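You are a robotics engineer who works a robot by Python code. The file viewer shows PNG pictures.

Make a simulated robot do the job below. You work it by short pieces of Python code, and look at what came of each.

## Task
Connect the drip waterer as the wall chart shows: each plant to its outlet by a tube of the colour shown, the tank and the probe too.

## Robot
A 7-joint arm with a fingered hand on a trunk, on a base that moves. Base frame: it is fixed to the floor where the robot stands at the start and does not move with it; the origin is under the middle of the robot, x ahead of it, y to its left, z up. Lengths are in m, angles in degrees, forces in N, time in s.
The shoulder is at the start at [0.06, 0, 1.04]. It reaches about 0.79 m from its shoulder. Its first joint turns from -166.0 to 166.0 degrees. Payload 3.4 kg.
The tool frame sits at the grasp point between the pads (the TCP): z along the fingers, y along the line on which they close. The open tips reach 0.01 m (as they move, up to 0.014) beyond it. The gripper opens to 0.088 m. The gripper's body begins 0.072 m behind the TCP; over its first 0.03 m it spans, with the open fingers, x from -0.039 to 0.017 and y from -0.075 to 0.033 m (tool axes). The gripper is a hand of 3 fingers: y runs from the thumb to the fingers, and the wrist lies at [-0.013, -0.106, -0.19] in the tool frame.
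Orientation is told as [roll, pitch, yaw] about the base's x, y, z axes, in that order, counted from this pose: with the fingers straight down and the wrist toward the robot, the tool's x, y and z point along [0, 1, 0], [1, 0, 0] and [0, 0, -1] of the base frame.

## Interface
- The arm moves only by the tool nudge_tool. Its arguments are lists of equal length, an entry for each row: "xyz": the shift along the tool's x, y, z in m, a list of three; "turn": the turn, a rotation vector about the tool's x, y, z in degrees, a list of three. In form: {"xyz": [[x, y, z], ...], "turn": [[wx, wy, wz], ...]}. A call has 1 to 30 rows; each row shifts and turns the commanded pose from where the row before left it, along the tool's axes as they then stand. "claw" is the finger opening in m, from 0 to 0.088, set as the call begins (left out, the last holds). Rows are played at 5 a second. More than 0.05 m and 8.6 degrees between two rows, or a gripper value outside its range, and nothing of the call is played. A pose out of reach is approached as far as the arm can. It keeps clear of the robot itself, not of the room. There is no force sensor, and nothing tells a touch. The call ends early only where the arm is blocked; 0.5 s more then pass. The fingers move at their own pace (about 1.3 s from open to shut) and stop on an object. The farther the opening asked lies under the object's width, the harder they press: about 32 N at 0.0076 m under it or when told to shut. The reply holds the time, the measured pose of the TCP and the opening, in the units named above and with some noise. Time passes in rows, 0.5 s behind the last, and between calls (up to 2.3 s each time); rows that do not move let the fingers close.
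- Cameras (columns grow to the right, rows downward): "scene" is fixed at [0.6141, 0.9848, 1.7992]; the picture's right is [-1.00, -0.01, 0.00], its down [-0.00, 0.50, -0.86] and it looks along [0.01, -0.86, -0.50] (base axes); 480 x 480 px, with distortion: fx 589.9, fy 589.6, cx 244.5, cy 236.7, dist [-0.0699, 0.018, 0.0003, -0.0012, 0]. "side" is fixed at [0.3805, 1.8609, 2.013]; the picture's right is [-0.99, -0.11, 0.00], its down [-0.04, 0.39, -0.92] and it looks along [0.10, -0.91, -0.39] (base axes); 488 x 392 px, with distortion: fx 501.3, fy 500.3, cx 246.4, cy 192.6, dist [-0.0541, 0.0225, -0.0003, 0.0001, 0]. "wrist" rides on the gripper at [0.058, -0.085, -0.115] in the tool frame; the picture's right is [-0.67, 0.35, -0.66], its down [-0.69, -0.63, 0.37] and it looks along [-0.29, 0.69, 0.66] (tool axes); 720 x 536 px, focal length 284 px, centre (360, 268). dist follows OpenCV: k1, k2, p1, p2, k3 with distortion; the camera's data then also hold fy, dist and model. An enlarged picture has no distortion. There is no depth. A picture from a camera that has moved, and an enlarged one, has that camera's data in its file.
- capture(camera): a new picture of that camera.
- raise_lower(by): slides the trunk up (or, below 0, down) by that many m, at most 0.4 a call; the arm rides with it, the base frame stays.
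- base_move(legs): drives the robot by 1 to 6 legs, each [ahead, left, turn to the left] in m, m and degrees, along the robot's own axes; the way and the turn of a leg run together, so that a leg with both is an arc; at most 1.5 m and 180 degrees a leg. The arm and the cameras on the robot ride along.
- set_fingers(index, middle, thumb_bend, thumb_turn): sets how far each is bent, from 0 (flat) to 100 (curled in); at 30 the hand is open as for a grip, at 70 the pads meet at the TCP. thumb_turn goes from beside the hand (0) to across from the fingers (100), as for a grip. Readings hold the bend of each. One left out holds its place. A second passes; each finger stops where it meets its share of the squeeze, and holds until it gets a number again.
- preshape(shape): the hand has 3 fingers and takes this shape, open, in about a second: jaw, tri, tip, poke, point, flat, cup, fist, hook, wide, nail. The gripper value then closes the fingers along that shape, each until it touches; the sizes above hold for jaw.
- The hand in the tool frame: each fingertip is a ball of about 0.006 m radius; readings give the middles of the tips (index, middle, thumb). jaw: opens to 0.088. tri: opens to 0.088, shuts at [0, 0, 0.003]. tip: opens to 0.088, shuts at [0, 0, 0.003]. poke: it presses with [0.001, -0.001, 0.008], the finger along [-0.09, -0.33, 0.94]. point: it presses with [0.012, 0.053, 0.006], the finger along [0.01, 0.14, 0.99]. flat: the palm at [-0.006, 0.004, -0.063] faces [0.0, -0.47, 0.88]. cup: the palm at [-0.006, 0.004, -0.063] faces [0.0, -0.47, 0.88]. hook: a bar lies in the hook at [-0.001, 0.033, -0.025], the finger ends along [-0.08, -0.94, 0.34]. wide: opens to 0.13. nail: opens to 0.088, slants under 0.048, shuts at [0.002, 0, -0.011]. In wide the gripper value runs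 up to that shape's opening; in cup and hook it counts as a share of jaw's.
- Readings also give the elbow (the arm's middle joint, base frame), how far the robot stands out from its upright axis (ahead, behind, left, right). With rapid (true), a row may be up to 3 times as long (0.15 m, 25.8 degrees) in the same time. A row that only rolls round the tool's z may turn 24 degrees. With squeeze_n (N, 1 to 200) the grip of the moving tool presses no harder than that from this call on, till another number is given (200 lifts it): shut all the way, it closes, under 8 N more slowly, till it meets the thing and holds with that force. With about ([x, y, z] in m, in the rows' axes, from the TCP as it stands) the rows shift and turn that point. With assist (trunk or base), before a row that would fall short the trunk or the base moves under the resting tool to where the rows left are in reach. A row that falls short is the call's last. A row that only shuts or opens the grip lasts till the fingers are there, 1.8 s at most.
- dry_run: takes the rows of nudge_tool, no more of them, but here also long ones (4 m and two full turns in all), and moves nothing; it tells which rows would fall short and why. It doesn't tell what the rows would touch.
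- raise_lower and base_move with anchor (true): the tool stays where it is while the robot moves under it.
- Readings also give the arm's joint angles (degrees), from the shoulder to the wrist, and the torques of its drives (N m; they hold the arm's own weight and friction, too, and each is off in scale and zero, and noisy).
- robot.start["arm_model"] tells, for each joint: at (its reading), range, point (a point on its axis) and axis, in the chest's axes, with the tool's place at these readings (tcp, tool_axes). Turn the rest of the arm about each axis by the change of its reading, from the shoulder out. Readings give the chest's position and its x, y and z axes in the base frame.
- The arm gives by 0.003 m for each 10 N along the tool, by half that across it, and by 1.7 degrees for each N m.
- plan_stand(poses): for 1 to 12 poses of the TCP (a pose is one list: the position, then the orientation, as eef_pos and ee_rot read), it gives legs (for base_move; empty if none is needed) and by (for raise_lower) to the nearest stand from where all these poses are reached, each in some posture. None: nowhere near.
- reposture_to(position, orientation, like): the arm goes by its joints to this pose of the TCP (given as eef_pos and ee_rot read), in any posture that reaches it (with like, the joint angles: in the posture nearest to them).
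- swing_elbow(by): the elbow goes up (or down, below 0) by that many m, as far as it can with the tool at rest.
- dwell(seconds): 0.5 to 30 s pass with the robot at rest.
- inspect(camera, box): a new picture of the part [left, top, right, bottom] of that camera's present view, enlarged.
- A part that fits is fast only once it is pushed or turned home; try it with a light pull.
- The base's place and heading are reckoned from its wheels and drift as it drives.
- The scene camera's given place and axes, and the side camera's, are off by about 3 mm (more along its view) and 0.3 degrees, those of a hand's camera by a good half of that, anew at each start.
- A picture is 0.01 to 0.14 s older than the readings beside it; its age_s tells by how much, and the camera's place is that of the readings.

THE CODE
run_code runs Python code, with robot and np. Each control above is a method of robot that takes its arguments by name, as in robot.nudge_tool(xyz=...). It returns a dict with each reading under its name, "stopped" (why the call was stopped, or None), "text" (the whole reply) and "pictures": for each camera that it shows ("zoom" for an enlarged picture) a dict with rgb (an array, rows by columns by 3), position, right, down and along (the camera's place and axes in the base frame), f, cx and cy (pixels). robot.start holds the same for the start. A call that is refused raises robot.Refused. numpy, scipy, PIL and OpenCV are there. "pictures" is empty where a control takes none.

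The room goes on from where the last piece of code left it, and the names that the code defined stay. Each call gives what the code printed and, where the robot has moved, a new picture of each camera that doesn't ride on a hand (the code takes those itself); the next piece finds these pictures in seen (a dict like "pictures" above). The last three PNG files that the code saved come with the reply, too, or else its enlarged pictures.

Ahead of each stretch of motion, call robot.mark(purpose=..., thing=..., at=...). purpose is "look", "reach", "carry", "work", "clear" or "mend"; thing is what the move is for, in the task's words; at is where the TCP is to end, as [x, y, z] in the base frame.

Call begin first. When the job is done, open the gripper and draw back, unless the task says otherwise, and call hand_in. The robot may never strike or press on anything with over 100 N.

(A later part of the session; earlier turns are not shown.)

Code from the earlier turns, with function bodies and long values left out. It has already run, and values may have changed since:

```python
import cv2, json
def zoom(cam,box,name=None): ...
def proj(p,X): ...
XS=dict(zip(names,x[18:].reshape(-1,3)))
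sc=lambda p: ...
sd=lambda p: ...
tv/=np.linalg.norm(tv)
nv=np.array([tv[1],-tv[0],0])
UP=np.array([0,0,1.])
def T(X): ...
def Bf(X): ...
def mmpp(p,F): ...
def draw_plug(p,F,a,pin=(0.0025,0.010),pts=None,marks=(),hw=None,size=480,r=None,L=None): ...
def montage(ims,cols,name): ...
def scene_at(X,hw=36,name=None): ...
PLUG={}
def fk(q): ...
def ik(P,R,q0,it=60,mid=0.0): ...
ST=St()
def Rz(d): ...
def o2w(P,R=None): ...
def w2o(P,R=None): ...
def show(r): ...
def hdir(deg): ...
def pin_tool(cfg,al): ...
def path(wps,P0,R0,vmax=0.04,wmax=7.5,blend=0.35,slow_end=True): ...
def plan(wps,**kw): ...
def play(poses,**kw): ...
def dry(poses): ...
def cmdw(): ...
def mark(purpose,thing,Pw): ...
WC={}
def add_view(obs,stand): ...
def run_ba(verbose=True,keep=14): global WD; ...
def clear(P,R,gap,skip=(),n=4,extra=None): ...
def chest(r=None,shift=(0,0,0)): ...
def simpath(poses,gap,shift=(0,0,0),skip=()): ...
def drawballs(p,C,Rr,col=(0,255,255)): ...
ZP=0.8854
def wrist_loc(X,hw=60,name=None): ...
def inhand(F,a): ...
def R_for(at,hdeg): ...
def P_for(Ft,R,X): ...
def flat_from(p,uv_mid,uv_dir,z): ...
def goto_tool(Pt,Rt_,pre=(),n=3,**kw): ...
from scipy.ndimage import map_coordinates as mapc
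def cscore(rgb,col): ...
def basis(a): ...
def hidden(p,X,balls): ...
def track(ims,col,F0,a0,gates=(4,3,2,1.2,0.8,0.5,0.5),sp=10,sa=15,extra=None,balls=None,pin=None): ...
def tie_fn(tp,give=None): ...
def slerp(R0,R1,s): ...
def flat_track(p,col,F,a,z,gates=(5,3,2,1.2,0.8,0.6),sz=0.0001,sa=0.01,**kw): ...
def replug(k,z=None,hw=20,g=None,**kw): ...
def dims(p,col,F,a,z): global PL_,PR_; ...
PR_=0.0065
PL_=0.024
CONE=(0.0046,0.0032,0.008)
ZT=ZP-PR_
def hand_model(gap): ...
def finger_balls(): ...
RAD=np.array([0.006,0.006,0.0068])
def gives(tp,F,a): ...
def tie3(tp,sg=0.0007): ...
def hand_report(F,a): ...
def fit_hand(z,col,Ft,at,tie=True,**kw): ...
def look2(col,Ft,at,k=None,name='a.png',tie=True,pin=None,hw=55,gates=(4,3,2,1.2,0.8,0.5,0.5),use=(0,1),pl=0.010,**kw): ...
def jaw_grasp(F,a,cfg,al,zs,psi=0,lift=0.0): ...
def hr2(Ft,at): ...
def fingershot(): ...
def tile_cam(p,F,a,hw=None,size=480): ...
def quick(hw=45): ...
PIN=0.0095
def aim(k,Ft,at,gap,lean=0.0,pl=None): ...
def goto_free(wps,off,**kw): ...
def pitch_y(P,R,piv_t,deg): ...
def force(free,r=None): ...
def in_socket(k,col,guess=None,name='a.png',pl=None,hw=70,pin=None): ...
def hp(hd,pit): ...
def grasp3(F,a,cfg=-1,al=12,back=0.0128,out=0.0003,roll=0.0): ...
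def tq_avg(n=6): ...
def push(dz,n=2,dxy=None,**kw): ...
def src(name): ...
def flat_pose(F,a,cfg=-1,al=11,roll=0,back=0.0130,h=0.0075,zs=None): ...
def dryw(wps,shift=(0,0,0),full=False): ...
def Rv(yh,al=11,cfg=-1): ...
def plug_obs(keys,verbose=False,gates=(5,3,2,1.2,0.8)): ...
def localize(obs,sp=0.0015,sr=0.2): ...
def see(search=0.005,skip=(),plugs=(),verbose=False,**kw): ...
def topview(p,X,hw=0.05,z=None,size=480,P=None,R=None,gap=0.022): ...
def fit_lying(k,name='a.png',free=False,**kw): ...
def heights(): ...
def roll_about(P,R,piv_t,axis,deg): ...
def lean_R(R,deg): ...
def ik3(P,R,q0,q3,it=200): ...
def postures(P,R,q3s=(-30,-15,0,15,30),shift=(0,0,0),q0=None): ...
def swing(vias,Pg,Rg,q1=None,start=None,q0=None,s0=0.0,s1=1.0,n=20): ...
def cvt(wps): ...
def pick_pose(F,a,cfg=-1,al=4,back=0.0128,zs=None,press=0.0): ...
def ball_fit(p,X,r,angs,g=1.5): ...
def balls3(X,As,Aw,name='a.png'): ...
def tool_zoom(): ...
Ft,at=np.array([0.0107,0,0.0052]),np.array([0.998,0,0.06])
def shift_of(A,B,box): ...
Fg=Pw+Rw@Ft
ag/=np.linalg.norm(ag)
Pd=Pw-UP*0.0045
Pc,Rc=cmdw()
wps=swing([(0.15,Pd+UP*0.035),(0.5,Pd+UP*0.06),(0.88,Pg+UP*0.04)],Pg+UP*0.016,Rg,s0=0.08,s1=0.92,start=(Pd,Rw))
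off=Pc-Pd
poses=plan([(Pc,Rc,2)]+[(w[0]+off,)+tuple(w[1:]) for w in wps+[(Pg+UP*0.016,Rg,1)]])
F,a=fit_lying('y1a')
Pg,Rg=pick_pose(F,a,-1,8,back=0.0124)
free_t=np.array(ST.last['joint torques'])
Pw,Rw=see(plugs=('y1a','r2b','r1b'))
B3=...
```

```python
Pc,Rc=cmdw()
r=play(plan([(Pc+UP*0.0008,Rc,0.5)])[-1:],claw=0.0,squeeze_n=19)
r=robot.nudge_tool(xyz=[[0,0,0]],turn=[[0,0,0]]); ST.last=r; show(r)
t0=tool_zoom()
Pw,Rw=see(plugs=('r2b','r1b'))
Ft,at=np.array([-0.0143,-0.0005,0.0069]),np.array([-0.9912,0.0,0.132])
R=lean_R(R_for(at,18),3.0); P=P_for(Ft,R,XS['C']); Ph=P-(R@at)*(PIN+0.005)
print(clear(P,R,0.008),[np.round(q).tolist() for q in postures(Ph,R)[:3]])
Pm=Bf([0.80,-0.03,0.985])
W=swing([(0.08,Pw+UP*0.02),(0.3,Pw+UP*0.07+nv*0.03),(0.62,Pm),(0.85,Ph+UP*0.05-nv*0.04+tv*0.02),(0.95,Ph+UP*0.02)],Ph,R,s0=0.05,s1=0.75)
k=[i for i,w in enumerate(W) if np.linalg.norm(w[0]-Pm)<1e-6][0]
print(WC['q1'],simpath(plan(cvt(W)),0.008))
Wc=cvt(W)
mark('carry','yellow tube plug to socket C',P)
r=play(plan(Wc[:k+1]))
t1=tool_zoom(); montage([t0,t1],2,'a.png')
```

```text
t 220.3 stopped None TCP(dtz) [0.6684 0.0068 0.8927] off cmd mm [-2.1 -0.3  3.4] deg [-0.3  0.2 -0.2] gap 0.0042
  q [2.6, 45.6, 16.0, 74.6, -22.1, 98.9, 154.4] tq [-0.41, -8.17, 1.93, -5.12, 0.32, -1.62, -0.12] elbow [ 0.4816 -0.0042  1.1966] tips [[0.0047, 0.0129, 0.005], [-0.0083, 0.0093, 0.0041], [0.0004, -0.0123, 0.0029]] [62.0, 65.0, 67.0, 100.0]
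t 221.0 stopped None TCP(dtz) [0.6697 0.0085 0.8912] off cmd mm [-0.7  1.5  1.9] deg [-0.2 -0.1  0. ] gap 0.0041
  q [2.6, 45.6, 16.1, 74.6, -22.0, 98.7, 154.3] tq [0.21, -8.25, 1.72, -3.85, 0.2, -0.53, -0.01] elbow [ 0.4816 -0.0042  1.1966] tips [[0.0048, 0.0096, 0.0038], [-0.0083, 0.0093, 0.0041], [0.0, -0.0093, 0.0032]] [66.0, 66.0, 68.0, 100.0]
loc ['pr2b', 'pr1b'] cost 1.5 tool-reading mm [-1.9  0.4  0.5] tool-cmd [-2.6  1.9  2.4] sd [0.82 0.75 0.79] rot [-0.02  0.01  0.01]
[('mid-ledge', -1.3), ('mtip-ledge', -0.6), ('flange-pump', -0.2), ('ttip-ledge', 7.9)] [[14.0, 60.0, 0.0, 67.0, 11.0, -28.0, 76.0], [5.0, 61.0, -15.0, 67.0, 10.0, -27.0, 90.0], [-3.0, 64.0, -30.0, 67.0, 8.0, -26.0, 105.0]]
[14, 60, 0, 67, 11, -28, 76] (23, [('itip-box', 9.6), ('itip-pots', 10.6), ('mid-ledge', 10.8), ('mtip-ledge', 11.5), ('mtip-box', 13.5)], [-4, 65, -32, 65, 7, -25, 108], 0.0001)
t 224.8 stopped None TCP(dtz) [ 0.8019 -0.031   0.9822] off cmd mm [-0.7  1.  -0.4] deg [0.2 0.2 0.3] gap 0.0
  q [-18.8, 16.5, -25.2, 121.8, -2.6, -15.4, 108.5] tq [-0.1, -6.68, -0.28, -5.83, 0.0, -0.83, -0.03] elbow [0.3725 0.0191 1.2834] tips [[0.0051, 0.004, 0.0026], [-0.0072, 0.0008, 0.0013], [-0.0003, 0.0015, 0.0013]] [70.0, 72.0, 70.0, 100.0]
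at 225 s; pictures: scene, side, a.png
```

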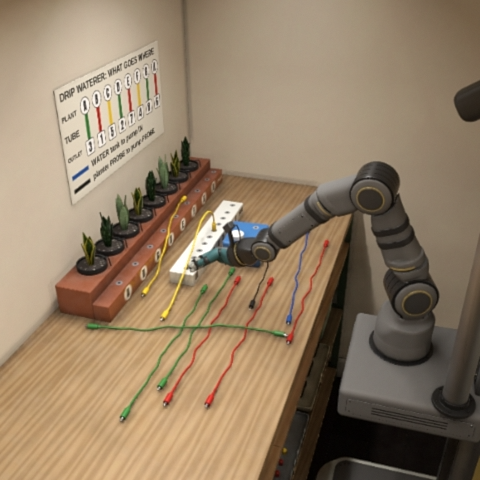

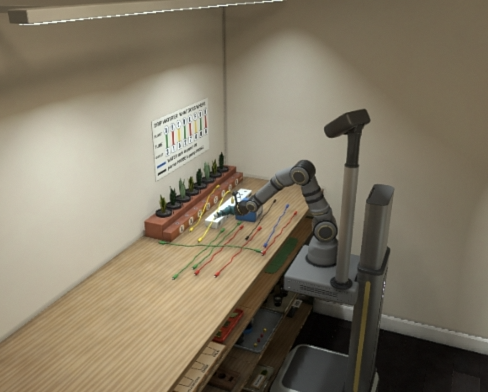

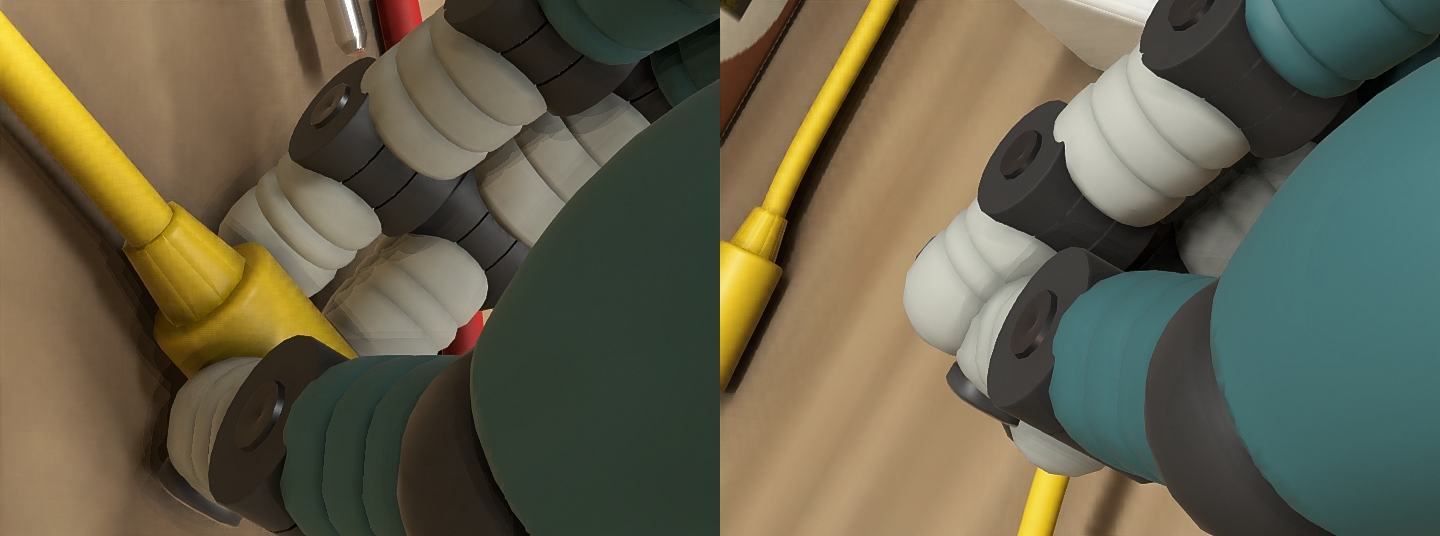

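```python
def drift_q(Q,dt):
    """integral of the swing's centrifugal term in tool axes (m/s); Q: joint angles at steps dt"""
    Q=np.array(Q,float); V=np.gradient(Q,dt,axis=0); tot=np.zeros(3); out=[]
    for q,v in zip(Q,V):
        e=0.02; p0,R0=fk(q)[:2]; acc=(fk(q+v*e)[0]-2*p0+fk(q-v*e)[0])/e**2; tot=tot-R0.T@acc*dt; out.append(tot)
    return np.array(out)
def simq(poses,q0=None,shift=(0,0,0),sub=2,P0=None):
    c,Rc=chest(shift=shift); q=np.array(ST.last['joint angles'] if q0 is None else q0,float); Q=[]
    ps=[P0 or (ST.P,ST.R)]+list(poses)
    for i in range(len(ps)-1):
        for s in (np.arange(sub)/sub):
            P,R=o2w(ps[i][0]*(1-s)+ps[i+1][0]*s,slerp(ps[i][1],ps[i+1][1],s)); q,e=ik(Rc.T@(P-c),Rc.T@R,q,it=30); Q.append(q)
    P,R=o2w(*ps[-1]); q,e=ik(Rc.T@(P-c),Rc.T@R,q,it=30); Q+= [q]*3
    return np.array([Q[0]]*2+Q)
lin=lambda a,b,n:[np.array(a)+(np.array(b)-np.array(a))*s for s in np.r_[0,0,np.linspace(0,1,n),1,1]]
print('good carry',drift_q(lin([12.3,59.7,-8.9,42.5,49.8,69.4,-54.8],[29.3,54.7,7.2,77.2,91.8,63.8,-48.1],20),0.1)[-1])
print('level carry',drift_q(lin([17.6,53.8,34.5,65.1,-34.6,32.4,13.8],[78.1,40.2,76.3,122.6,-23.2,23.4,-30.8],18),0.1)[-1])
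print('fail 1 (rough)',drift_q(lin([-27,47.3,-32.4,72.1,6.5,101.6,140],[-4.6,65.4,-33.1,66.3,8.2,-26.2,108.2],32),0.1)[-1])
P0=w2o(Pc+UP*0.0008,Rc); ps=path([w2o(w[0],w[1])+tuple(w[2:]) for w in Wc[:k+1]],*P0)
Q=simq(ps,[2.6,45.6,16.1,74.6,-22,98.7,154.3],P0=P0); D=drift_q(Q,0.1); print('fail 2',len(ps),np.round(Q[-1]),np.round(D[::5],3))
ps=sc(zoom('scene',[125,270,205,350],'b.png'))
```

```text
good carry [ 0.017  -0.0064  0.0619]
level carry [-0.1019  0.0159  0.0153]
fail 1 (rough) [0.0175 0.0908 0.2437]
fail 2 16 [-20.  17. -27. 122.  -2. -16. 108.] [[ 0.     0.     0.   ]
 [ 0.004 -0.003  0.001]
 [ 0.007 -0.005  0.018]
 [ 0.001 -0.014  0.04 ]
 [-0.008 -0.02   0.08 ]
 [-0.004 -0.006  0.118]
 [-0.057  0.133  0.156]
 [-0.117  0.138  0.201]]
at 225 s; pictures: b.png
```

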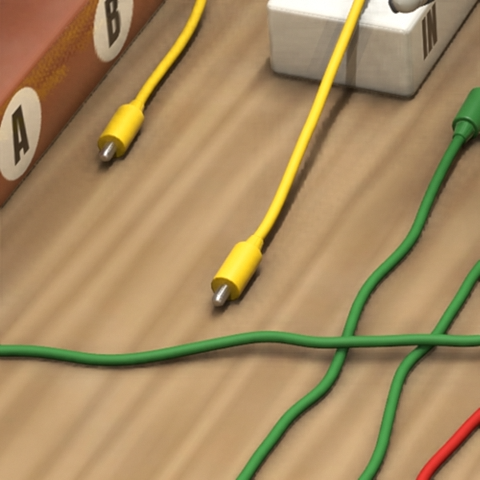

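```python
PLUG['y1a']=flat_from(ps,(237,268),(219,300),ZP); im=replug('y1a')
Pw,Rw=see(plugs=('y1a','y2a'),verbose=True)
c=Pw+Rw@np.array([0.06,-0.09,-0.12])
z1=scene_at(c,20); p_=sd(robot.capture(camera='side')['pictures']['side']); u,v=proj(p_,c)
z2=sd(zoom('side',[int(u)-14,int(v)-11,int(u)+14,int(v)+11]))
ims=[]
for z in (z1,z2):
    im=np.asarray(z['rgb']).copy()
    for x in (0.058,0.068,0.078,0.088):
        pts=np.array([proj(z,Pw+Rw@np.array([x,y,zz])) for y,zz in((-0.07,-0.1),(-0.11,-0.1),(-0.11,-0.14),(-0.07,-0.14))]).astype(np.int32)
        if x in(0.058,0.078): cv2.polylines(im,[pts],True,(0,255,255) if x<0.06 else (255,0,255),1)
    u=proj(z,Pw+Rw@np.array([0.058,-0.085,-0.115])); cv2.drawMarker(im,(int(u[0]),int(u[1])),(255,255,0),0,9,1)
    ims.append(cv2.resize(im,(600,int(600*im.shape[0]/im.shape[1])))[60 if im.shape[0]==im.shape[1] else 0:][:480])
montage(ims,2,'a.png')
```

```text
y1a [0.8421 0.073  0.8853] yaw 90.9 pitch -0.5 [123] 9.7
y1a 0.23 [176] 5.8 [-1.2  2.5  0. ] 0.4 True
y2a 0.303 [148] 6.0 [-0.5  1.6  0. ] 0.2 True
loc ['1', '2', '3', 'B', 'A', '4', 'C', 'D', '6', '7', 'E', 'F', 'py1a', 'py2a'] cost 10.1 tool-reading mm [-1.9 -0.6 -1.9] tool-cmd [-2.7  0.4 -2.3] sd [0.18 0.12 0.18] rot [ 0.26  0.22 -0.23]
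at 225 s; pictures: a.png
```

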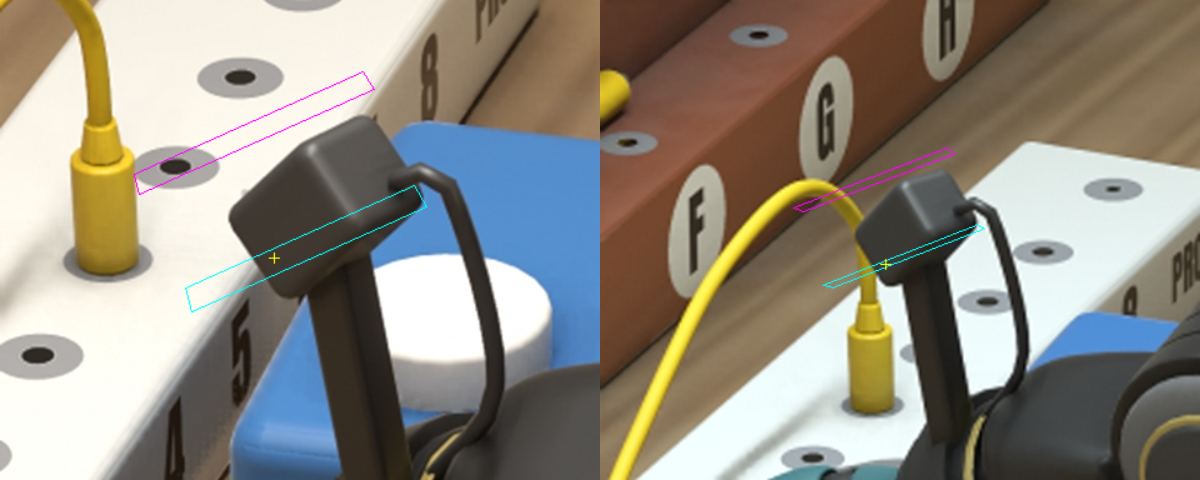

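```python
add_view([o for o in WC['obs'] if o[0][0]!='p'],2); run_ba()
s_=src('hand_model').replace("('cam',V(0.062,-0.095,-0.123),V(0.062,-0.095,-0.123),0.021),('cam',V(0.062,-0.095,-0.123),V(0.01,-0.07,-0.125),0.01)","('cam',V(0.060,-0.093,-0.122),V(0.060,-0.093,-0.122),0.0148),('cam',V(0.055,-0.093,-0.122),V(0.01,-0.07,-0.125),0.008)")
exec(s_)
im=replug('y1a'); F,a=PLUG['y1a']
Pw,Rw=see(plugs=('y1a','y2a'))
Pg,Rg=pick_pose(F,a,1,3,back=0.0135)
for q in postures(Pg,Rg)[:3]: print(np.round(q))
for h in (-30,-45,-55):
    R=lean_R(R_for(pin_tool(1,20),h),2); P=P_for(np.array([0.011,0,0.006]),R,XS['C']); print(h,clear(P,R,0.008),[np.round(q).tolist() for q in postures(P,R,q0=postures(Pg,Rg)[0])[:2]])
W=swing([(0.3,Pw+UP*0.01+tv*0.03),(0.85,Pg+UP*0.045)],Pg+UP*0.012,Rg,s1=0.9)
poses=plan(cvt(W+[(Pg+UP*0.012,Rg,1)])); print(WC['q1'],simpath(poses,0.022))
montage([topview(scene_at(Bf([0.815,0.06,ZP]),30),Bf([0.815,0.06,ZP]),hw=0.06,P=Pg,R=Rg)],1,'a.png')
```

```text
cost 31.3 n 252 WD [-1.36  0.7  -0.97] [-0.04  0.06  0.1 ] +- [0.41 0.99 0.55] yaw 0.51 off [ 8.  -6.8  0. ]
 A [0.9827 0.0206 0.93  ] IN [ 0.8477 -0.108   0.9198] T [ 0.7133 -0.3157  0.9548] pin z 0.8853 sd z 0.41 view e [-0.05 -0.23  0.08] [ 0.08  0.02 -0.04]
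y1a [0.8423 0.0721 0.8853] yaw 90.8 pitch -0.5 [123] 9.7
loc ['1', '2', '3', 'B', 'A', '4', 'C', 'D', '6', '7', 'E', 'F', 'py1a', 'py2a'] cost 9.0 tool-reading mm [-2.5  1.  -2.1] tool-cmd [-3.2  2.  -2.5] sd [0.18 0.12 0.18] rot [ 0.14  0.08 -0.04]
[  6.  39.  15.  85. -24.  21.  22.]
[-5. 39.  0. 85. -0. 19.  5.]
[ 16.  42.  30.  85. -44.  24.  36.]
-30 [('cam-pump', -1.3), ('itip-ledge', 0.6), ('index-ledge', 2.5), ('ttip-ledge', 4.6)] [[18.0, 61.0, 0.0, 56.0, -75.0, -27.0, -13.0], [11.0, 62.0, -15.0, 56.0, -67.0, -32.0, -9.0]]
-45 [('cam-pump', -1.3), ('mid-box', -0.2), ('itip-ledge', 0.6), ('mid-pots', 0.8)] [[4.0, 59.0, -15.0, 61.0, -37.0, -16.0, -30.0], [-3.0, 62.0, -30.0, 61.0, -40.0, -20.0, -15.0]]
-55 [('mid-box', -4.6), ('mid-pots', -3.6), ('cam-pump', -1.3), ('itip-ledge', 0.6)] [[-7.0, 63.0, -30.0, 58.0, -7.0, -9.0, -43.0], [17.0, 61.0, 15.0, 58.0, -138.0, 16.0, 52.0]]
[6, 38, 15, 84, -22, 22, 21] (17, [('mtip-table', 16.0), ('mid-table', 21.4), ('mid-pump', 43.5), ('mtip-pump', 53.0), ('index-pump', 58.4)], [19, 43, 35, 84, -47, 27, 37], 0.0001)
at 225 s; pictures: a.png
```

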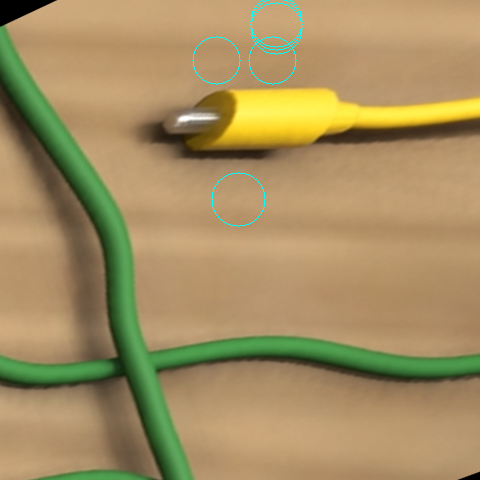

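```python
mark('mend','yellow tube, dropped plug',Pg)
r=play(poses,claw=0.021)
Pw,Rw=see(plugs=('y1a','y2a'),verbose=True); print('tip heights',heights())
F,a=fit_lying('y1a')
print(CONE,PR_,PL_)
```

```text
t 228.5 stopped None TCP(dtz) [0.844  0.0592 0.9031] off cmd mm [-1.7  0.7 -1.6] deg [ 0.2 -0.1 -0. ] gap 0.021
  q [19.9, 42.6, 35.2, 84.0, -48.0, 27.1, 37.3] tq [0.01, -9.99, 2.42, -5.92, -0.12, -0.56, 0.11] elbow [ 0.4624 -0.0521  1.2146] tips [[0.0055, 0.0166, 0.0034], [-0.0092, 0.016, 0.0039], [-0.0004, -0.0173, 0.0017]] [61.0, 60.0, 60.0, 100.0]
y1a 0.164 [79] 4.0 [-0.5 -1.9  0. ] 1.0 True
y2a 0.245 [0] 0.0 [0. 0. 0.] 0.4 False
loc ['py1a'] cost 0.3 tool-reading mm [-0.6  0.1 -0. ] tool-cmd [-2.3  0.9 -1.7] sd [0.7  0.76 1.22] rot [ 0. -0. -0.]
tip heights [21.1 19.9 22.4]
y1a moved mm [-0.2 -0.1  0.2] deg 0.7 [90] 3.1
(0.0046, 0.0032, 0.008) 0.0065 0.024
at 228 s; pictures: scene, side, a.png
```

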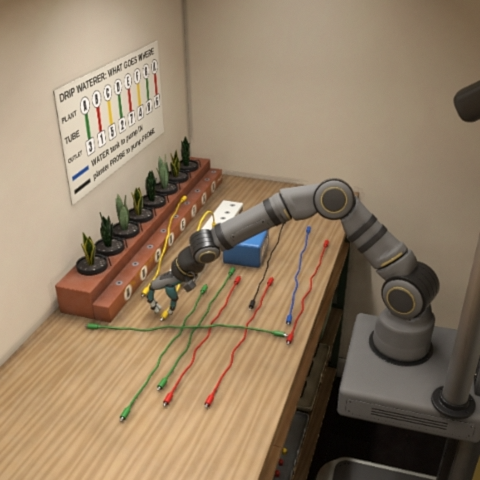

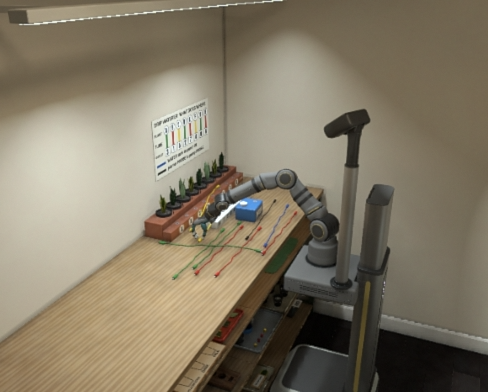

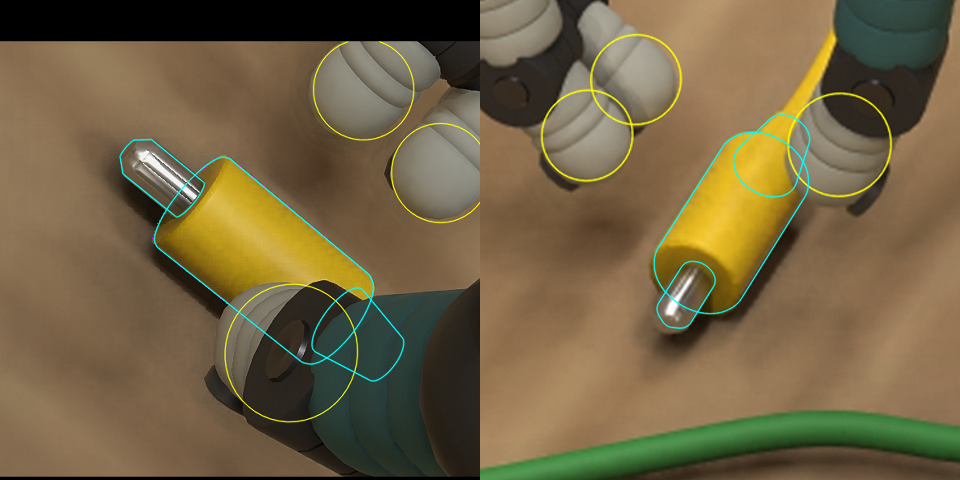

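```python
def ridge(p,X,a,col,half=0.012,search=0.012,rt=0.0025):
    """centre line of a lying tube near X, running about along a"""
    n=np.cross(UP,a); S=cscore(p['rgb'],col); pts=[]; ws=[]
    for s in np.linspace(-half,half,9):
        u=np.arange(-search,search,0.0001); W=X*[1,1,0]+(ZT+rt)*UP+s*a+u[:,None]*n; U=proj(p,W)
        v=mapc(S,[U[:,1],U[:,0]],order=1,mode='constant',cval=-1)>0
        lab,k=ndi_label(v); best=None
        for i in range(1,k+1):
            uu=u[lab==i]
            if len(uu)>25 and (best is None or abs(uu.mean())<abs(best[0])): best=(uu.mean(),len(uu)*0.1)
        if best: pts.append((s,best[0])); ws.append(best[1])
    pts=np.array(pts); c=np.polyfit(pts[:,0],pts[:,1],1); a2=a+c[0]*n; a2/=np.linalg.norm(a2); X2=X*[1,1,0]+(ZT+rt)*UP+c[1]*n
    print('ridge',T(X2),'heading',round(np.degrees(np.arctan2(a2@tv,a2@nv)),1),'width',np.round(np.median(ws),1),'dev',np.round((pts[:,1]-np.polyval(c,pts[:,0]))*1000,1))
    return X2,a2
from scipy.ndimage import label as ndi_label
Xr=Bf([0.787,0.051,ZP]); Xr,ar=ridge(scene_at(Xr,14),Xr,hdir(90),'g')
PLUG['y1a']=(F,a); Pg,Rg=pick_pose(F,a,1,3,back=0.0135)
free_t=np.array(ST.last['joint torques'])
r=goto_tool(Pg-UP*0.0028,Rg,n=2.5); print('force',force(free_t))
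def shut(n,rows=1):
    r=robot.nudge_tool(xyz=[[0,0,0]]*rows,turn=[[0,0,0]]*rows,claw=0.0,squeeze_n=n); ST.last=r; show(r); return r
r=shut(10)
Pw,Rw=see(plugs=('y1a',)); hand_report(*inhand(F,a))
t0=tool_zoom(); montage([t0],1,'a.png')
```

```text
ridge [0.7876 0.051  0.8814] heading 87.9 width 5.5 dev [ 0.6  0.2 -0.2 -0.4 -0.4 -0.3 -0.1  0.1  0.6]
t 229.6 stopped None TCP(dtz) [0.8434 0.0591 0.8901] off cmd mm [-1.3 -0.4  1. ] deg [-0. -0. -0.] gap 0.021
  q [19.2, 44.1, 34.2, 84.0, -48.8, 25.8, 37.2] tq [-0.43, -8.24, 2.23, -4.16, 0.02, 0.04, 0.14] elbow [ 0.4696 -0.0522  1.2076] tips [[0.0055, 0.0166, 0.0034], [-0.0096, 0.0167, 0.0031], [-0.0004, -0.0173, 0.0017]] [61.0, 61.0, 60.0, 100.0]
force [ 2.4 -0.5  2.7]
t 230.6 stopped None TCP(dtz) [0.8448 0.0603 0.8901] off cmd mm [0.1 0.9 1. ] deg [-0.   0.1  0.1] gap 0.0087
  q [19.2, 44.2, 34.3, 83.8, -48.7, 26.0, 37.0] tq [0.06, -8.26, 1.82, -4.01, -0.1, -0.03, 0.09] elbow [ 0.4696 -0.0522  1.2076] tips [[0.0049, 0.0095, 0.0041], [-0.0091, 0.0088, 0.0029], [0.0001, -0.0146, 0.0028]] [66.0, 68.0, 64.0, 100.0]
loc ['A', 'py1a'] cost 0.7 tool-reading mm [-0.2  0.1 -0.7] tool-cmd [-0.1  1.   0.4] sd [0.56 0.55 0.56] rot [0.   0.08 0.14]
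in hand F [ 0.0114 -0.0021  0.0045] a [0.9987 0.0015 0.05  ] alpha 2.9 behind [ 6.5 20.5 11.4] outward [0.1 0.6 1.2] give [-0.9 -1.5 -0.8] sd [0.08 0.09 0.1  0.93 1.06] [72]
at 231 s; pictures: scene, side, a.png
```

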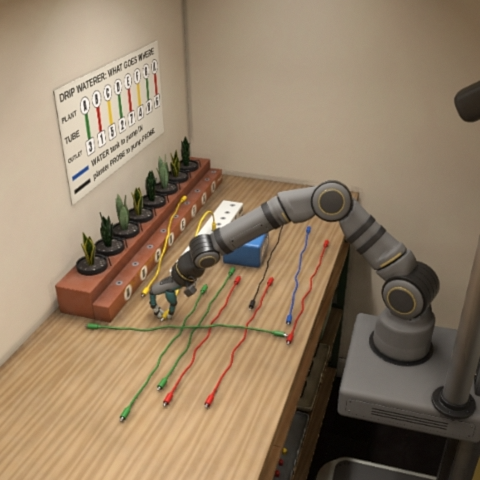

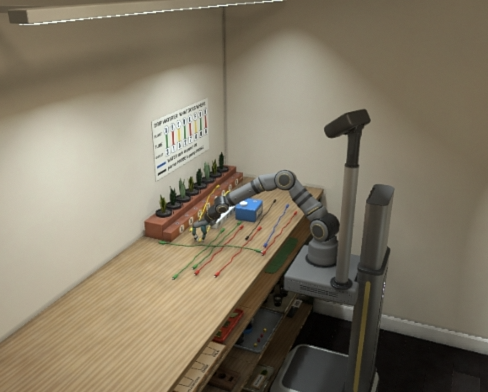

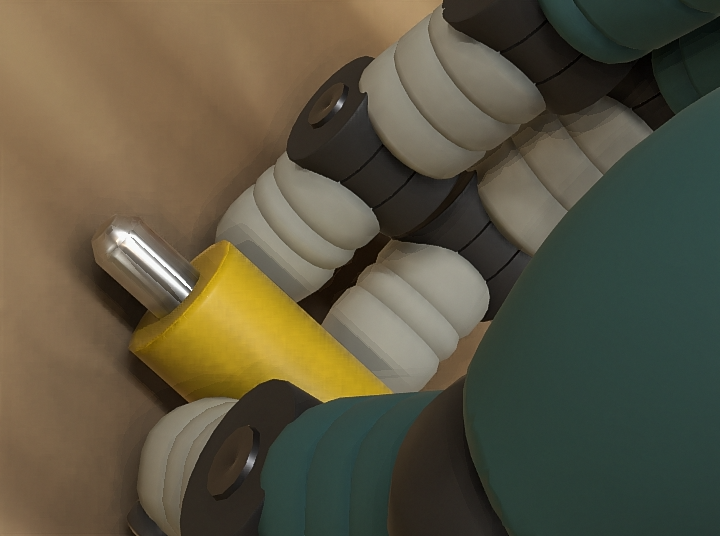

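```python
r=push(-0.0016,n=2)
print('force',force(free_t))
Pw,Rw=see(plugs=('y1a',)); hand_report(*inhand(F,a))
t1=tool_zoom(); montage([t0,t1],2,'a.png')
```

```text
t 231.6 stopped None TCP(dtz) [0.8425 0.0613 0.8898] off cmd mm [-2.2  1.9 -0.9] deg [-0.   0.1 -0. ] gap 0.0077
  q [19.2, 44.1, 34.3, 84.0, -48.6, 26.0, 37.0] tq [0.54, -10.25, 2.1, -5.44, -0.1, -0.2, 0.01] elbow [ 0.4696 -0.0522  1.2076] tips [[0.0049, 0.0084, 0.0038], [-0.0091, 0.0088, 0.0029], [-0.0008, -0.012, 0.0029]] [68.0, 68.0, 65.0, 100.0]
force [ 2.9  1.1 -1.2]
loc ['A', 'py1a'] cost 1.7 tool-reading mm [ 1.4 -0.6 -0.7] tool-cmd [-0.8  1.3 -1.5] sd [0.56 0.56 0.57] rot [0.03 0.11 0.11]
in hand F [ 0.0111 -0.0014  0.0042] a [0.9987 0.0023 0.0507] alpha 2.9 behind [ 6.2 20.2 12. ] outward [0.1 0.3 0.7] give [-2.7 -2.3 -2.7] sd [0.1  0.1  0.1  0.9  1.16] [56]
at 232 s; pictures: scene, side, a.png
```

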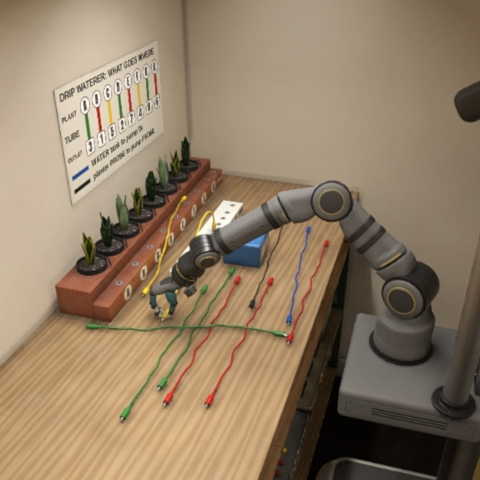

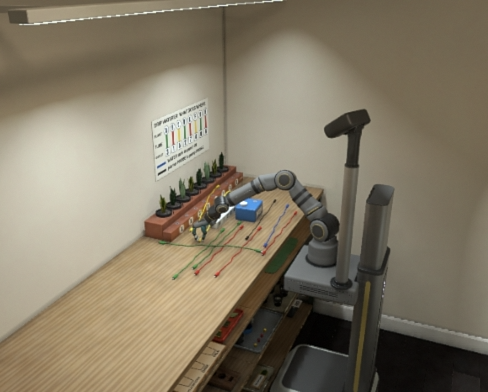

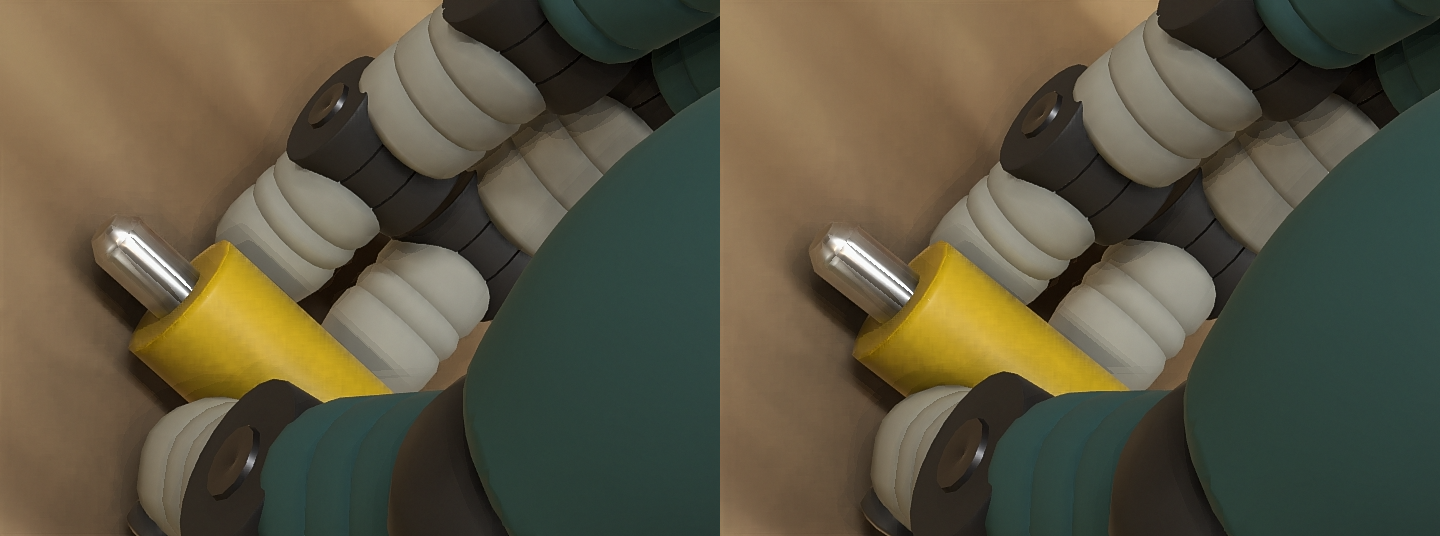

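```python
Pw,Rw=WC['tool']; Ft,at=np.array([0.0110,-0.0016,0.0048]),np.array([0.9987,0.0,0.052]); at/=np.linalg.norm(at)
def heading(v): return float(np.degrees(np.arctan2(v@tv,v@nv)))
Rr_=Rz(heading(ar)-heading(Rw@at))@Rw; Mr=Xr*[1,1,0]+UP*(ZT+0.0053+0.0065); Pr=Mr+ar*0.012-Rr_@Ft
mark('mend','yellow tube plug, to seat it deeper in the fingers',Pr)
r=goto_tool(Pr+UP*0.003,Rr_,pre=[(Pw+UP*0.013,Rw,1.5),(Pr+UP*0.008,Rr_,2)],n=1)
Pw,Rw=see(plugs=('y2a',),verbose=True)
Ft,at=look2('y',Ft,at,None,tie=True,pl=PIN,sp=2,sa=3,pin=(0.0025,PIN))
```

```text
t 233.4 stopped None TCP(dtz) [0.7893 0.0516 0.8991] off cmd mm [-0.8  1.2 -0.4] deg [-0.   0.4 -0.1] gap 0.0076
  q [21.4, 31.2, 32.5, 101.1, -51.2, 21.0, 48.3] tq [0.3, -8.57, 2.15, -6.7, -0.08, -0.26, 0.01] elbow [ 0.4272 -0.0448  1.2467] tips [[0.0049, 0.0084, 0.0038], [-0.0091, 0.0088, 0.0029], [0.0001, -0.0119, 0.0024]] [67.0, 68.0, 65.0, 100.0]
y2a 0.279 [0] 0.0 [0. 0. 0.] 0.4 False
loc ['A'] cost 0.3 tool-reading mm [-1.   0.7 -0.5] tool-cmd [-1.8  1.8 -0.9] sd [1.25 0.97 0.71] rot [-0.01  0.01  0.07]
in hand F [ 0.0112 -0.0035  0.0035] a [ 0.9891 -0.1467  0.0147] alpha 0.9 behind [ 8.  21.9  9.8] outward [-0.4  0.3  0.9] give [-1.6 -3.3 -3.3] sd [0.23 0.21 0.39 0.7  0.88] [91, 38]
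  F [0.7852 0.0637 0.8957] a [-0.1086  0.9936  0.0322]
at 233 s; pictures: scene, side, a.png
```

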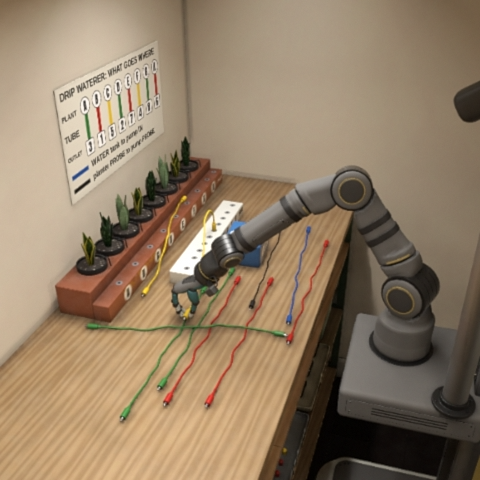

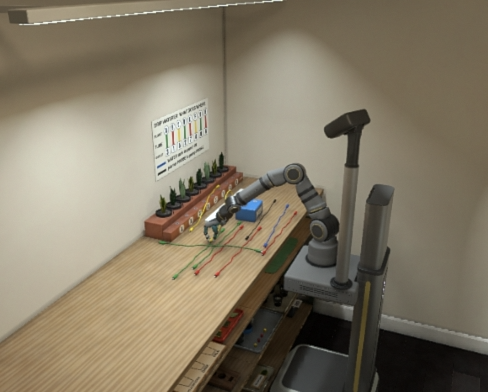

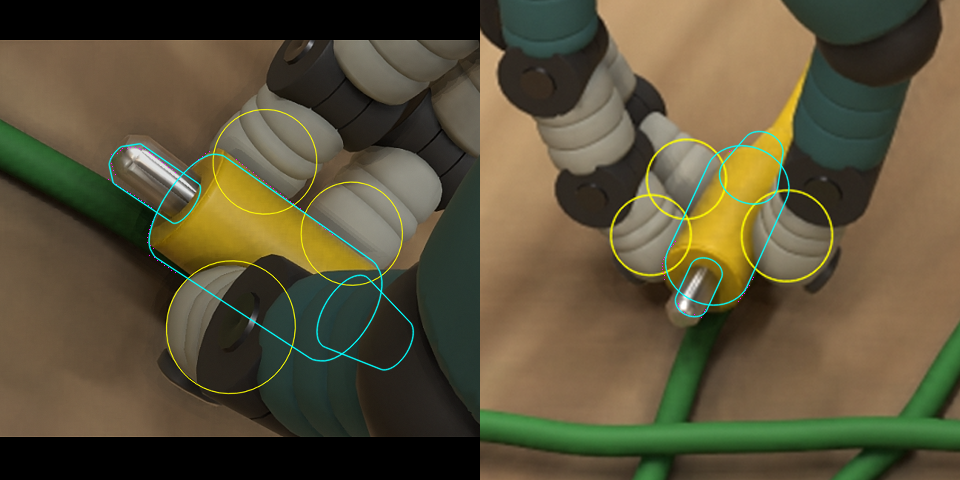

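```python
def held(col,Ft,at,k=None,name='a.png',sp=0.8,sa=2.5,st=None,pin=None,pl=None,gates=(1.8,1.2,0.8,0.5,0.4),quiet=False):
    """(a) plug in the hand from the hand camera, (b) the hand's place from the scene camera"""
    pl=pl or PIN; Pw,Rw=WC['tool']; at=at/np.linalg.norm(at); F,a=Pw+Rw@Ft,Rw@at
    c=F-0.004*a if k is None else (F+XS[k])/2-0.004*a
    wz=wrist_loc(F-0.008*a,55); sz=scene_at(c,20); C,Rr=finger_balls(); bl=(Pw+C@Rw.T,Rr)
    F,a,uw=track([wz],col,F,a,gates=gates,sp=sp,sa=sa,balls=bl,pin=pin); nw=WC['ne'][0]; cw=WC['so'].cost; Ft,at=inhand(F,a); sdw=WC['sd']
    e=np.zeros(3); us=[None]; ns=0
    if st:
        F2,a2,us=track([sz],col,F,a,gates=(4,2.5,1.5,1,0.7),sp=st,sa=0.4,balls=bl,pin=pin); e=(F2-0.012*a2)-(F-0.012*a); ns=WC['ne'][0]
    tp=Pw+np.array(ST.last['fingertips'])@Rw.T; ims=[]
    for p,u,ee,hw in((wz,uw[0],0*e,26),(sz,us[0],e,36)):
        q=dict(p); q['rgb']=drawballs(p,tp+ee,RAD,(255,255,0)); ims.append(draw_plug(q,F+ee,a,pts=u,hw=hw/mmpp(p,F),marks=[XS[k]] if k else (),pin=pin or (0.0025,pl)))
    montage(ims,2,name); WC['tool']=(Pw+e,Rw); WC['pose']=(WC['pose'][0]+e,WC['pose'][1]); F=F+e
    WC['sd']=sdw; WC['ne']=[nw,ns]; hand_report(Ft,at); print('  cost',round(cw,1),'scene shift mm',np.round(T(e)*1000,1),'tool-cmd',np.round(T(Pw+e-cmdw()[0])*1000,1))
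    if k: print('  pin tip - socket mm',np.round(T(F+pl*a-XS[k])*1000,2),'face - socket',np.round(T(F-XS[k])*1000,2),'tilt deg',np.round(np.degrees(T(a)[:2]),1))
    else: print('  F',T(F),'heading',round(heading(a),1),'pitch',round(np.degrees(np.arcsin(a[2])),1))
    return Ft,at
Ft,at=held('y',np.array([0.0110,-0.0016,0.0048]),np.array([0.9987,0.0,0.052]),st=1.5,pin=(0.0025,PIN),sa=1.5)
```

```text
in hand F [ 0.0111 -0.0025  0.0051] a [ 0.9908 -0.081   0.1084] alpha 6.2 behind [ 7.2 21.2 10.4] outward [ 0.6 -0.   1.5] give [-2.1 -2.9 -2.9] sd [0.34 0.33 0.59 1.04 1.01] [76, 77]
  cost 15.4 scene shift mm [-0.5 -0.  -0.5] tool-cmd [-2.2  1.8 -1.3]
  F [0.7858 0.0637 0.8936] heading 92.5 pitch -3.5
at 233 s; pictures: a.png
```

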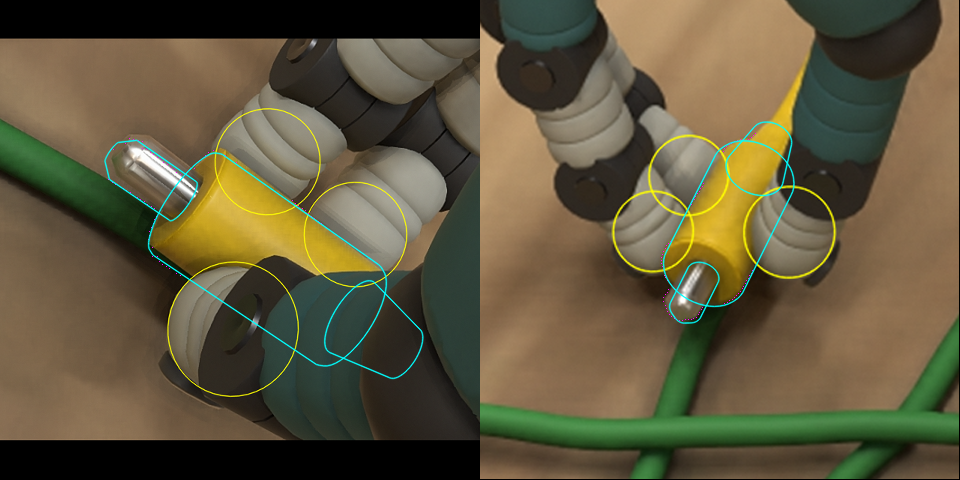

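```python
Ft,at=held('y',np.array([0.0110,-0.0016,0.0048]),np.array([0.9987,0.0,0.052]),st=1.0,sa=1.5,name='b.png')
Pw,Rw=WC['tool']; M=Pw+Rw@(Ft-0.012*at); print('centre - target',np.round(T(M-Mr)*1000,1))
d=Mr-M; d=d-ar*(d@ar); free_t=np.array(ST.last['joint torques'])
Pc,Rc=cmdw()
r=play(plan([(Pc+d-UP*0.0012,Rc,2)]))
r=robot.nudge_tool(xyz=[[0,0,0]]*2,turn=[[0,0,0]]*2,claw=0.0,squeeze_n=2.5); ST.last=r; show(r)
print('force',force(free_t))
Pw,Rw=see(); Ft,at=held('y',Ft,at,st=1.5,sa=1.5)
```

```text
in hand F [ 0.0112 -0.0019  0.0048] a [ 0.9953 -0.0406  0.0877] alpha 5.0 behind [ 6.7 20.8 10.8] outward [0.4 0.1 1.4] give [-2.5 -2.7 -2.7] sd [0.33 0.32 0.56 1.07 1.05] [47, 55]
  cost 3.5 scene shift mm [-0.4 -0.   0. ] tool-cmd [-2.6  1.8 -1.3]
  F [0.786  0.0637 0.8939] heading 90.2 pitch -2.4
centre - target [-1.5  0.7  3.7]
t 234.2 stopped None TCP(dtz) [0.7914 0.0503 0.894 ] off cmd mm [-0.2 -0.2 -0.6] deg [-0.   0.4 -0.1] gap 0.0076
  q [20.8, 31.9, 31.7, 100.8, -51.8, 20.6, 48.8] tq [-0.02, -8.38, 1.83, -6.28, -0.13, -0.46, 0.11] elbow [ 0.4322 -0.0459  1.2449] tips [[0.0049, 0.0084, 0.0038], [-0.0091, 0.0088, 0.0029], [0.0001, -0.0119, 0.0024]] [67.0, 67.0, 65.0, 100.0]
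t 235.3 stopped None TCP(dtz) [0.7915 0.0503 0.894 ] off cmd mm [-0.1 -0.1 -0.6] deg [-0.   0.4 -0.1] gap 0.0076
  q [20.8, 31.9, 31.7, 100.8, -51.8, 20.5, 48.8] tq [0.17, -8.63, 2.08, -5.75, -0.04, -0.23, 0.03] elbow [ 0.4322 -0.0459  1.2449] tips [[0.0069, 0.0098, 0.0035], [-0.0105, 0.0105, 0.0037], [0.0, -0.0134, 0.0023]] [67.0, 67.0, 65.0, 100.0]
force [ 3.   0.2 -0.8]
loc ['A'] cost 0.5 tool-reading mm [-1.3  1.5 -0.6] tool-cmd [-1.5  1.4 -1.2] sd [1.25 0.98 0.69] rot [-0.01  0.01  0.08]
in hand F [ 0.0115 -0.0016  0.0046] a [ 0.9972 -0.0124  0.0738] alpha 4.2 behind [ 4.8 22.2 11.5] outward [ 0.8 -0.7  1.5] give [-1.1 -0.6 -1.3] sd [0.29 0.28 0.5  1.03 1.01] [75, 78]
  cost 1.8 scene shift mm [-1.  -0.4  0.1] tool-cmd [-2.5  1.  -1.1]
  F [0.7879 0.0632 0.8894] heading 88.5 pitch -1.6
at 235 s; pictures: scene, side, b.png, a.png
```

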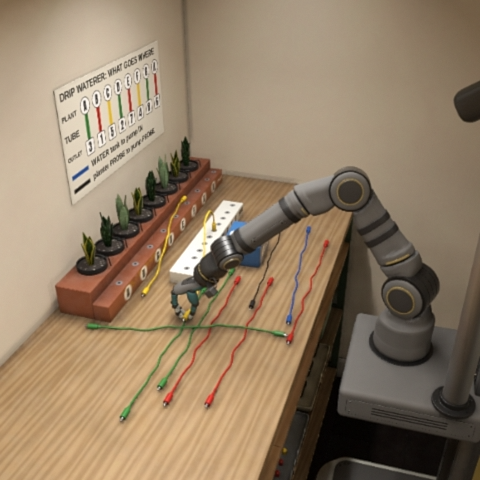

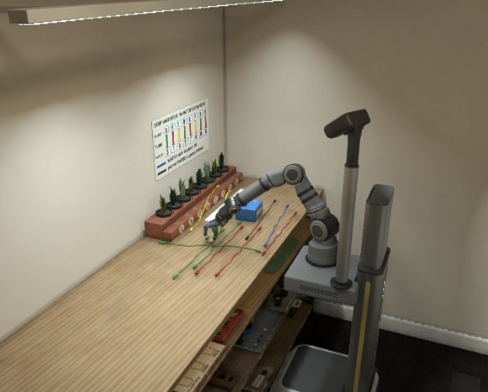

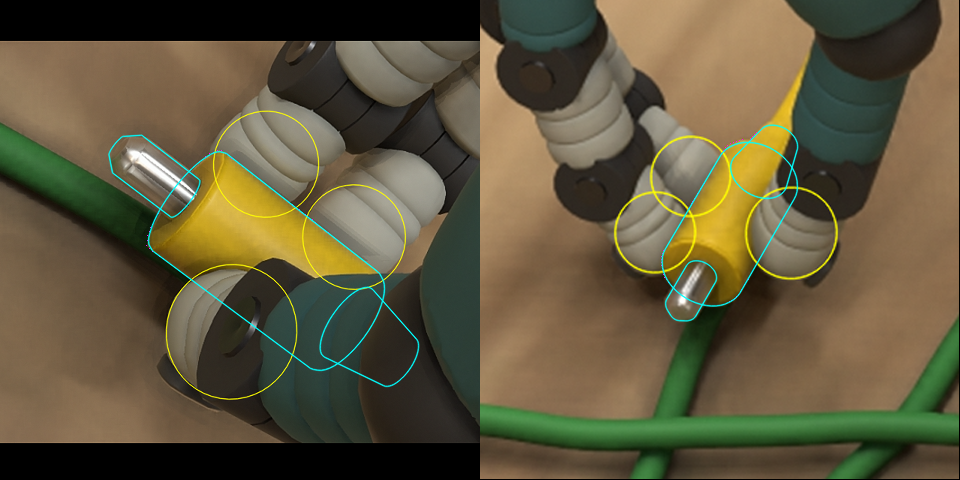

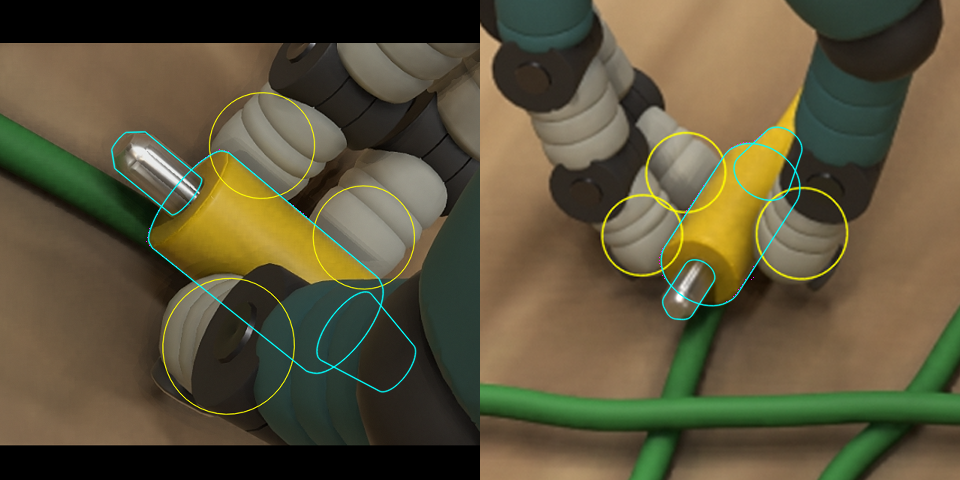

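```python
Pc,Rc=cmdw(); M0=(WC['tool'][0]+WC['tool'][1]@Ft, WC['tool'][1]@at)
P1,R1=roll_about(Pc,Rc,[0.0059,0,0.0045],Rc[:,1],15)
r=play(plan([(P1,R1,3)]))
print('force',force(free_t))
Pw,Rw=see(); Ft2,at2=held('y',*inhand(*M0),st=1.5,sa=6,sp=1.5,gates=(3,2,1.2,0.8,0.5))
```

```text
t 236.8 stopped None TCP(dtz) [0.7908 0.0491 0.8933] off cmd mm [-0.8 -0.4  0.4] deg [ 0.   0.2 -0.1] gap 0.0073
  q [39.8, 38.8, 47.5, 102.3, -40.3, 14.5, 35.3] tq [0.55, -7.83, 2.81, -4.93, 0.0, -0.47, -0.03] elbow [ 0.4246 -0.1003  1.2286] tips [[0.0054, 0.0093, 0.0043], [-0.0098, 0.0093, 0.0028], [0.0, -0.0134, 0.0023]] [67.0, 67.0, 66.0, 100.0]
force [ 3.5 -0.6  0.1]
loc ['A', 'B', 'C'] cost 1.7 tool-reading mm [-1.3  1.4 -1.1] tool-cmd [-2.1  1.  -0.7] sd [0.79 0.35 0.65] rot [-0.17  0.07  0.09]
in hand F [ 0.0114 -0.0027  0.0057] a [ 0.9504 -0.0035  0.3109] alpha 18.1 behind [ 6.1 21.1 11.8] outward [-0.5 -3.8 -0.3] give [-0.5  0.1 -2.6] sd [0.39 0.23 0.64 1.5  1.42] [83, 79]
  cost 1.1 scene shift mm [-0.1 -0.  -0.3] tool-cmd [-2.3  1.  -1. ]
  F [0.787  0.0632 0.8899] heading 88.1 pitch -0.6
at 237 s; pictures: scene, side, a.png
```

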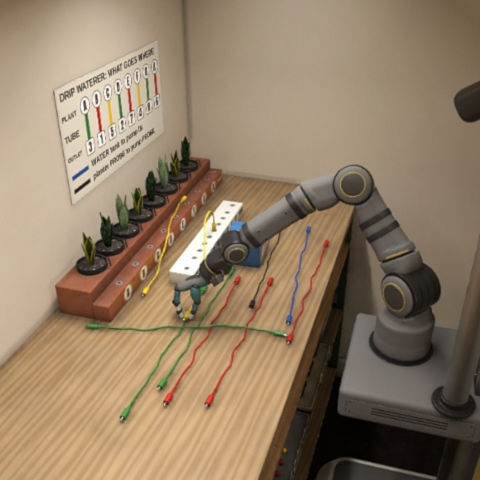

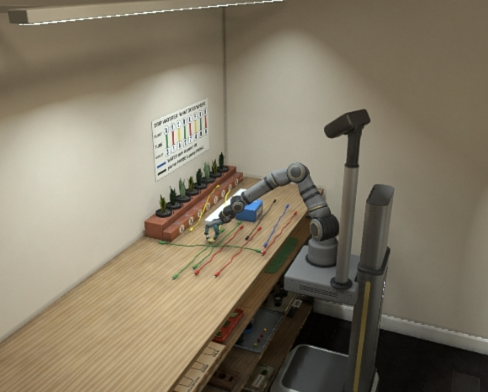

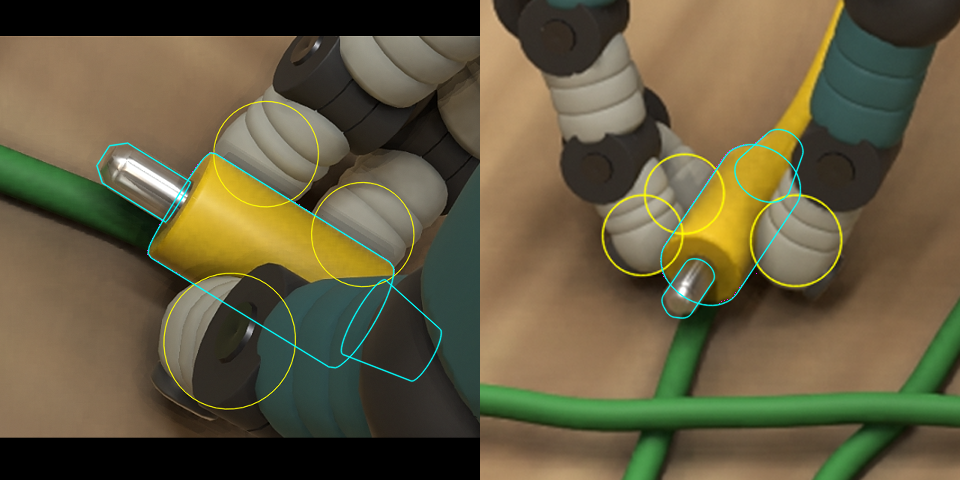

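```python
Ft,at=Ft2,at2
t0=tool_zoom()
Pc,Rc=cmdw()
r=play(plan([(Pc+UP*0.0007,Rc,3)]),claw=0.0,squeeze_n=20)
t1=tool_zoom()
Pw,Rw=see(); Ft,at=held('y',Ft,at,st=1.5,sa=3,sp=1.0)
montage([t0,t1],2,'b.png')
```

```text
t 237.9 stopped None TCP(dtz) [0.7908 0.0489 0.893 ] off cmd mm [-0.8 -0.6 -0.6] deg [ 0.1  0.2 -0.1] gap 0.0053
  q [39.9, 38.9, 47.6, 102.3, -40.3, 14.4, 35.2] tq [-0.17, -8.04, 3.02, -5.4, -0.04, -0.57, 0.1] elbow [ 0.4254 -0.1013  1.2297] tips [[0.0049, 0.008, 0.0033], [-0.0101, 0.0073, 0.0023], [-0.0016, -0.0122, 0.0033]] [68.0, 69.0, 66.0, 100.0]
loc ['A', 'B', 'C'] cost 1.3 tool-reading mm [-1.2  1.6 -1.1] tool-cmd [-2.   1.  -1.7] sd [0.78 0.34 0.65] rot [-0.02  0.02  0.06]
in hand F [ 0.0111 -0.0034  0.0054] a [ 0.926  -0.0801  0.3689] alpha 21.7 behind [ 7.5 21.7 11.9] outward [-0.3 -5.  -2.7] give [-1.7 -2.2 -3.1] sd [0.33 0.21 0.55 1.29 1.32] [84, 69]
  cost 4.3 scene shift mm [-0.3  0.1 -0.3] tool-cmd [-2.2  1.1 -1.9]
  F [0.7864 0.063  0.8899] heading 92.5 pitch -3.9
at 238 s; pictures: scene, side, a.png, b.png
```

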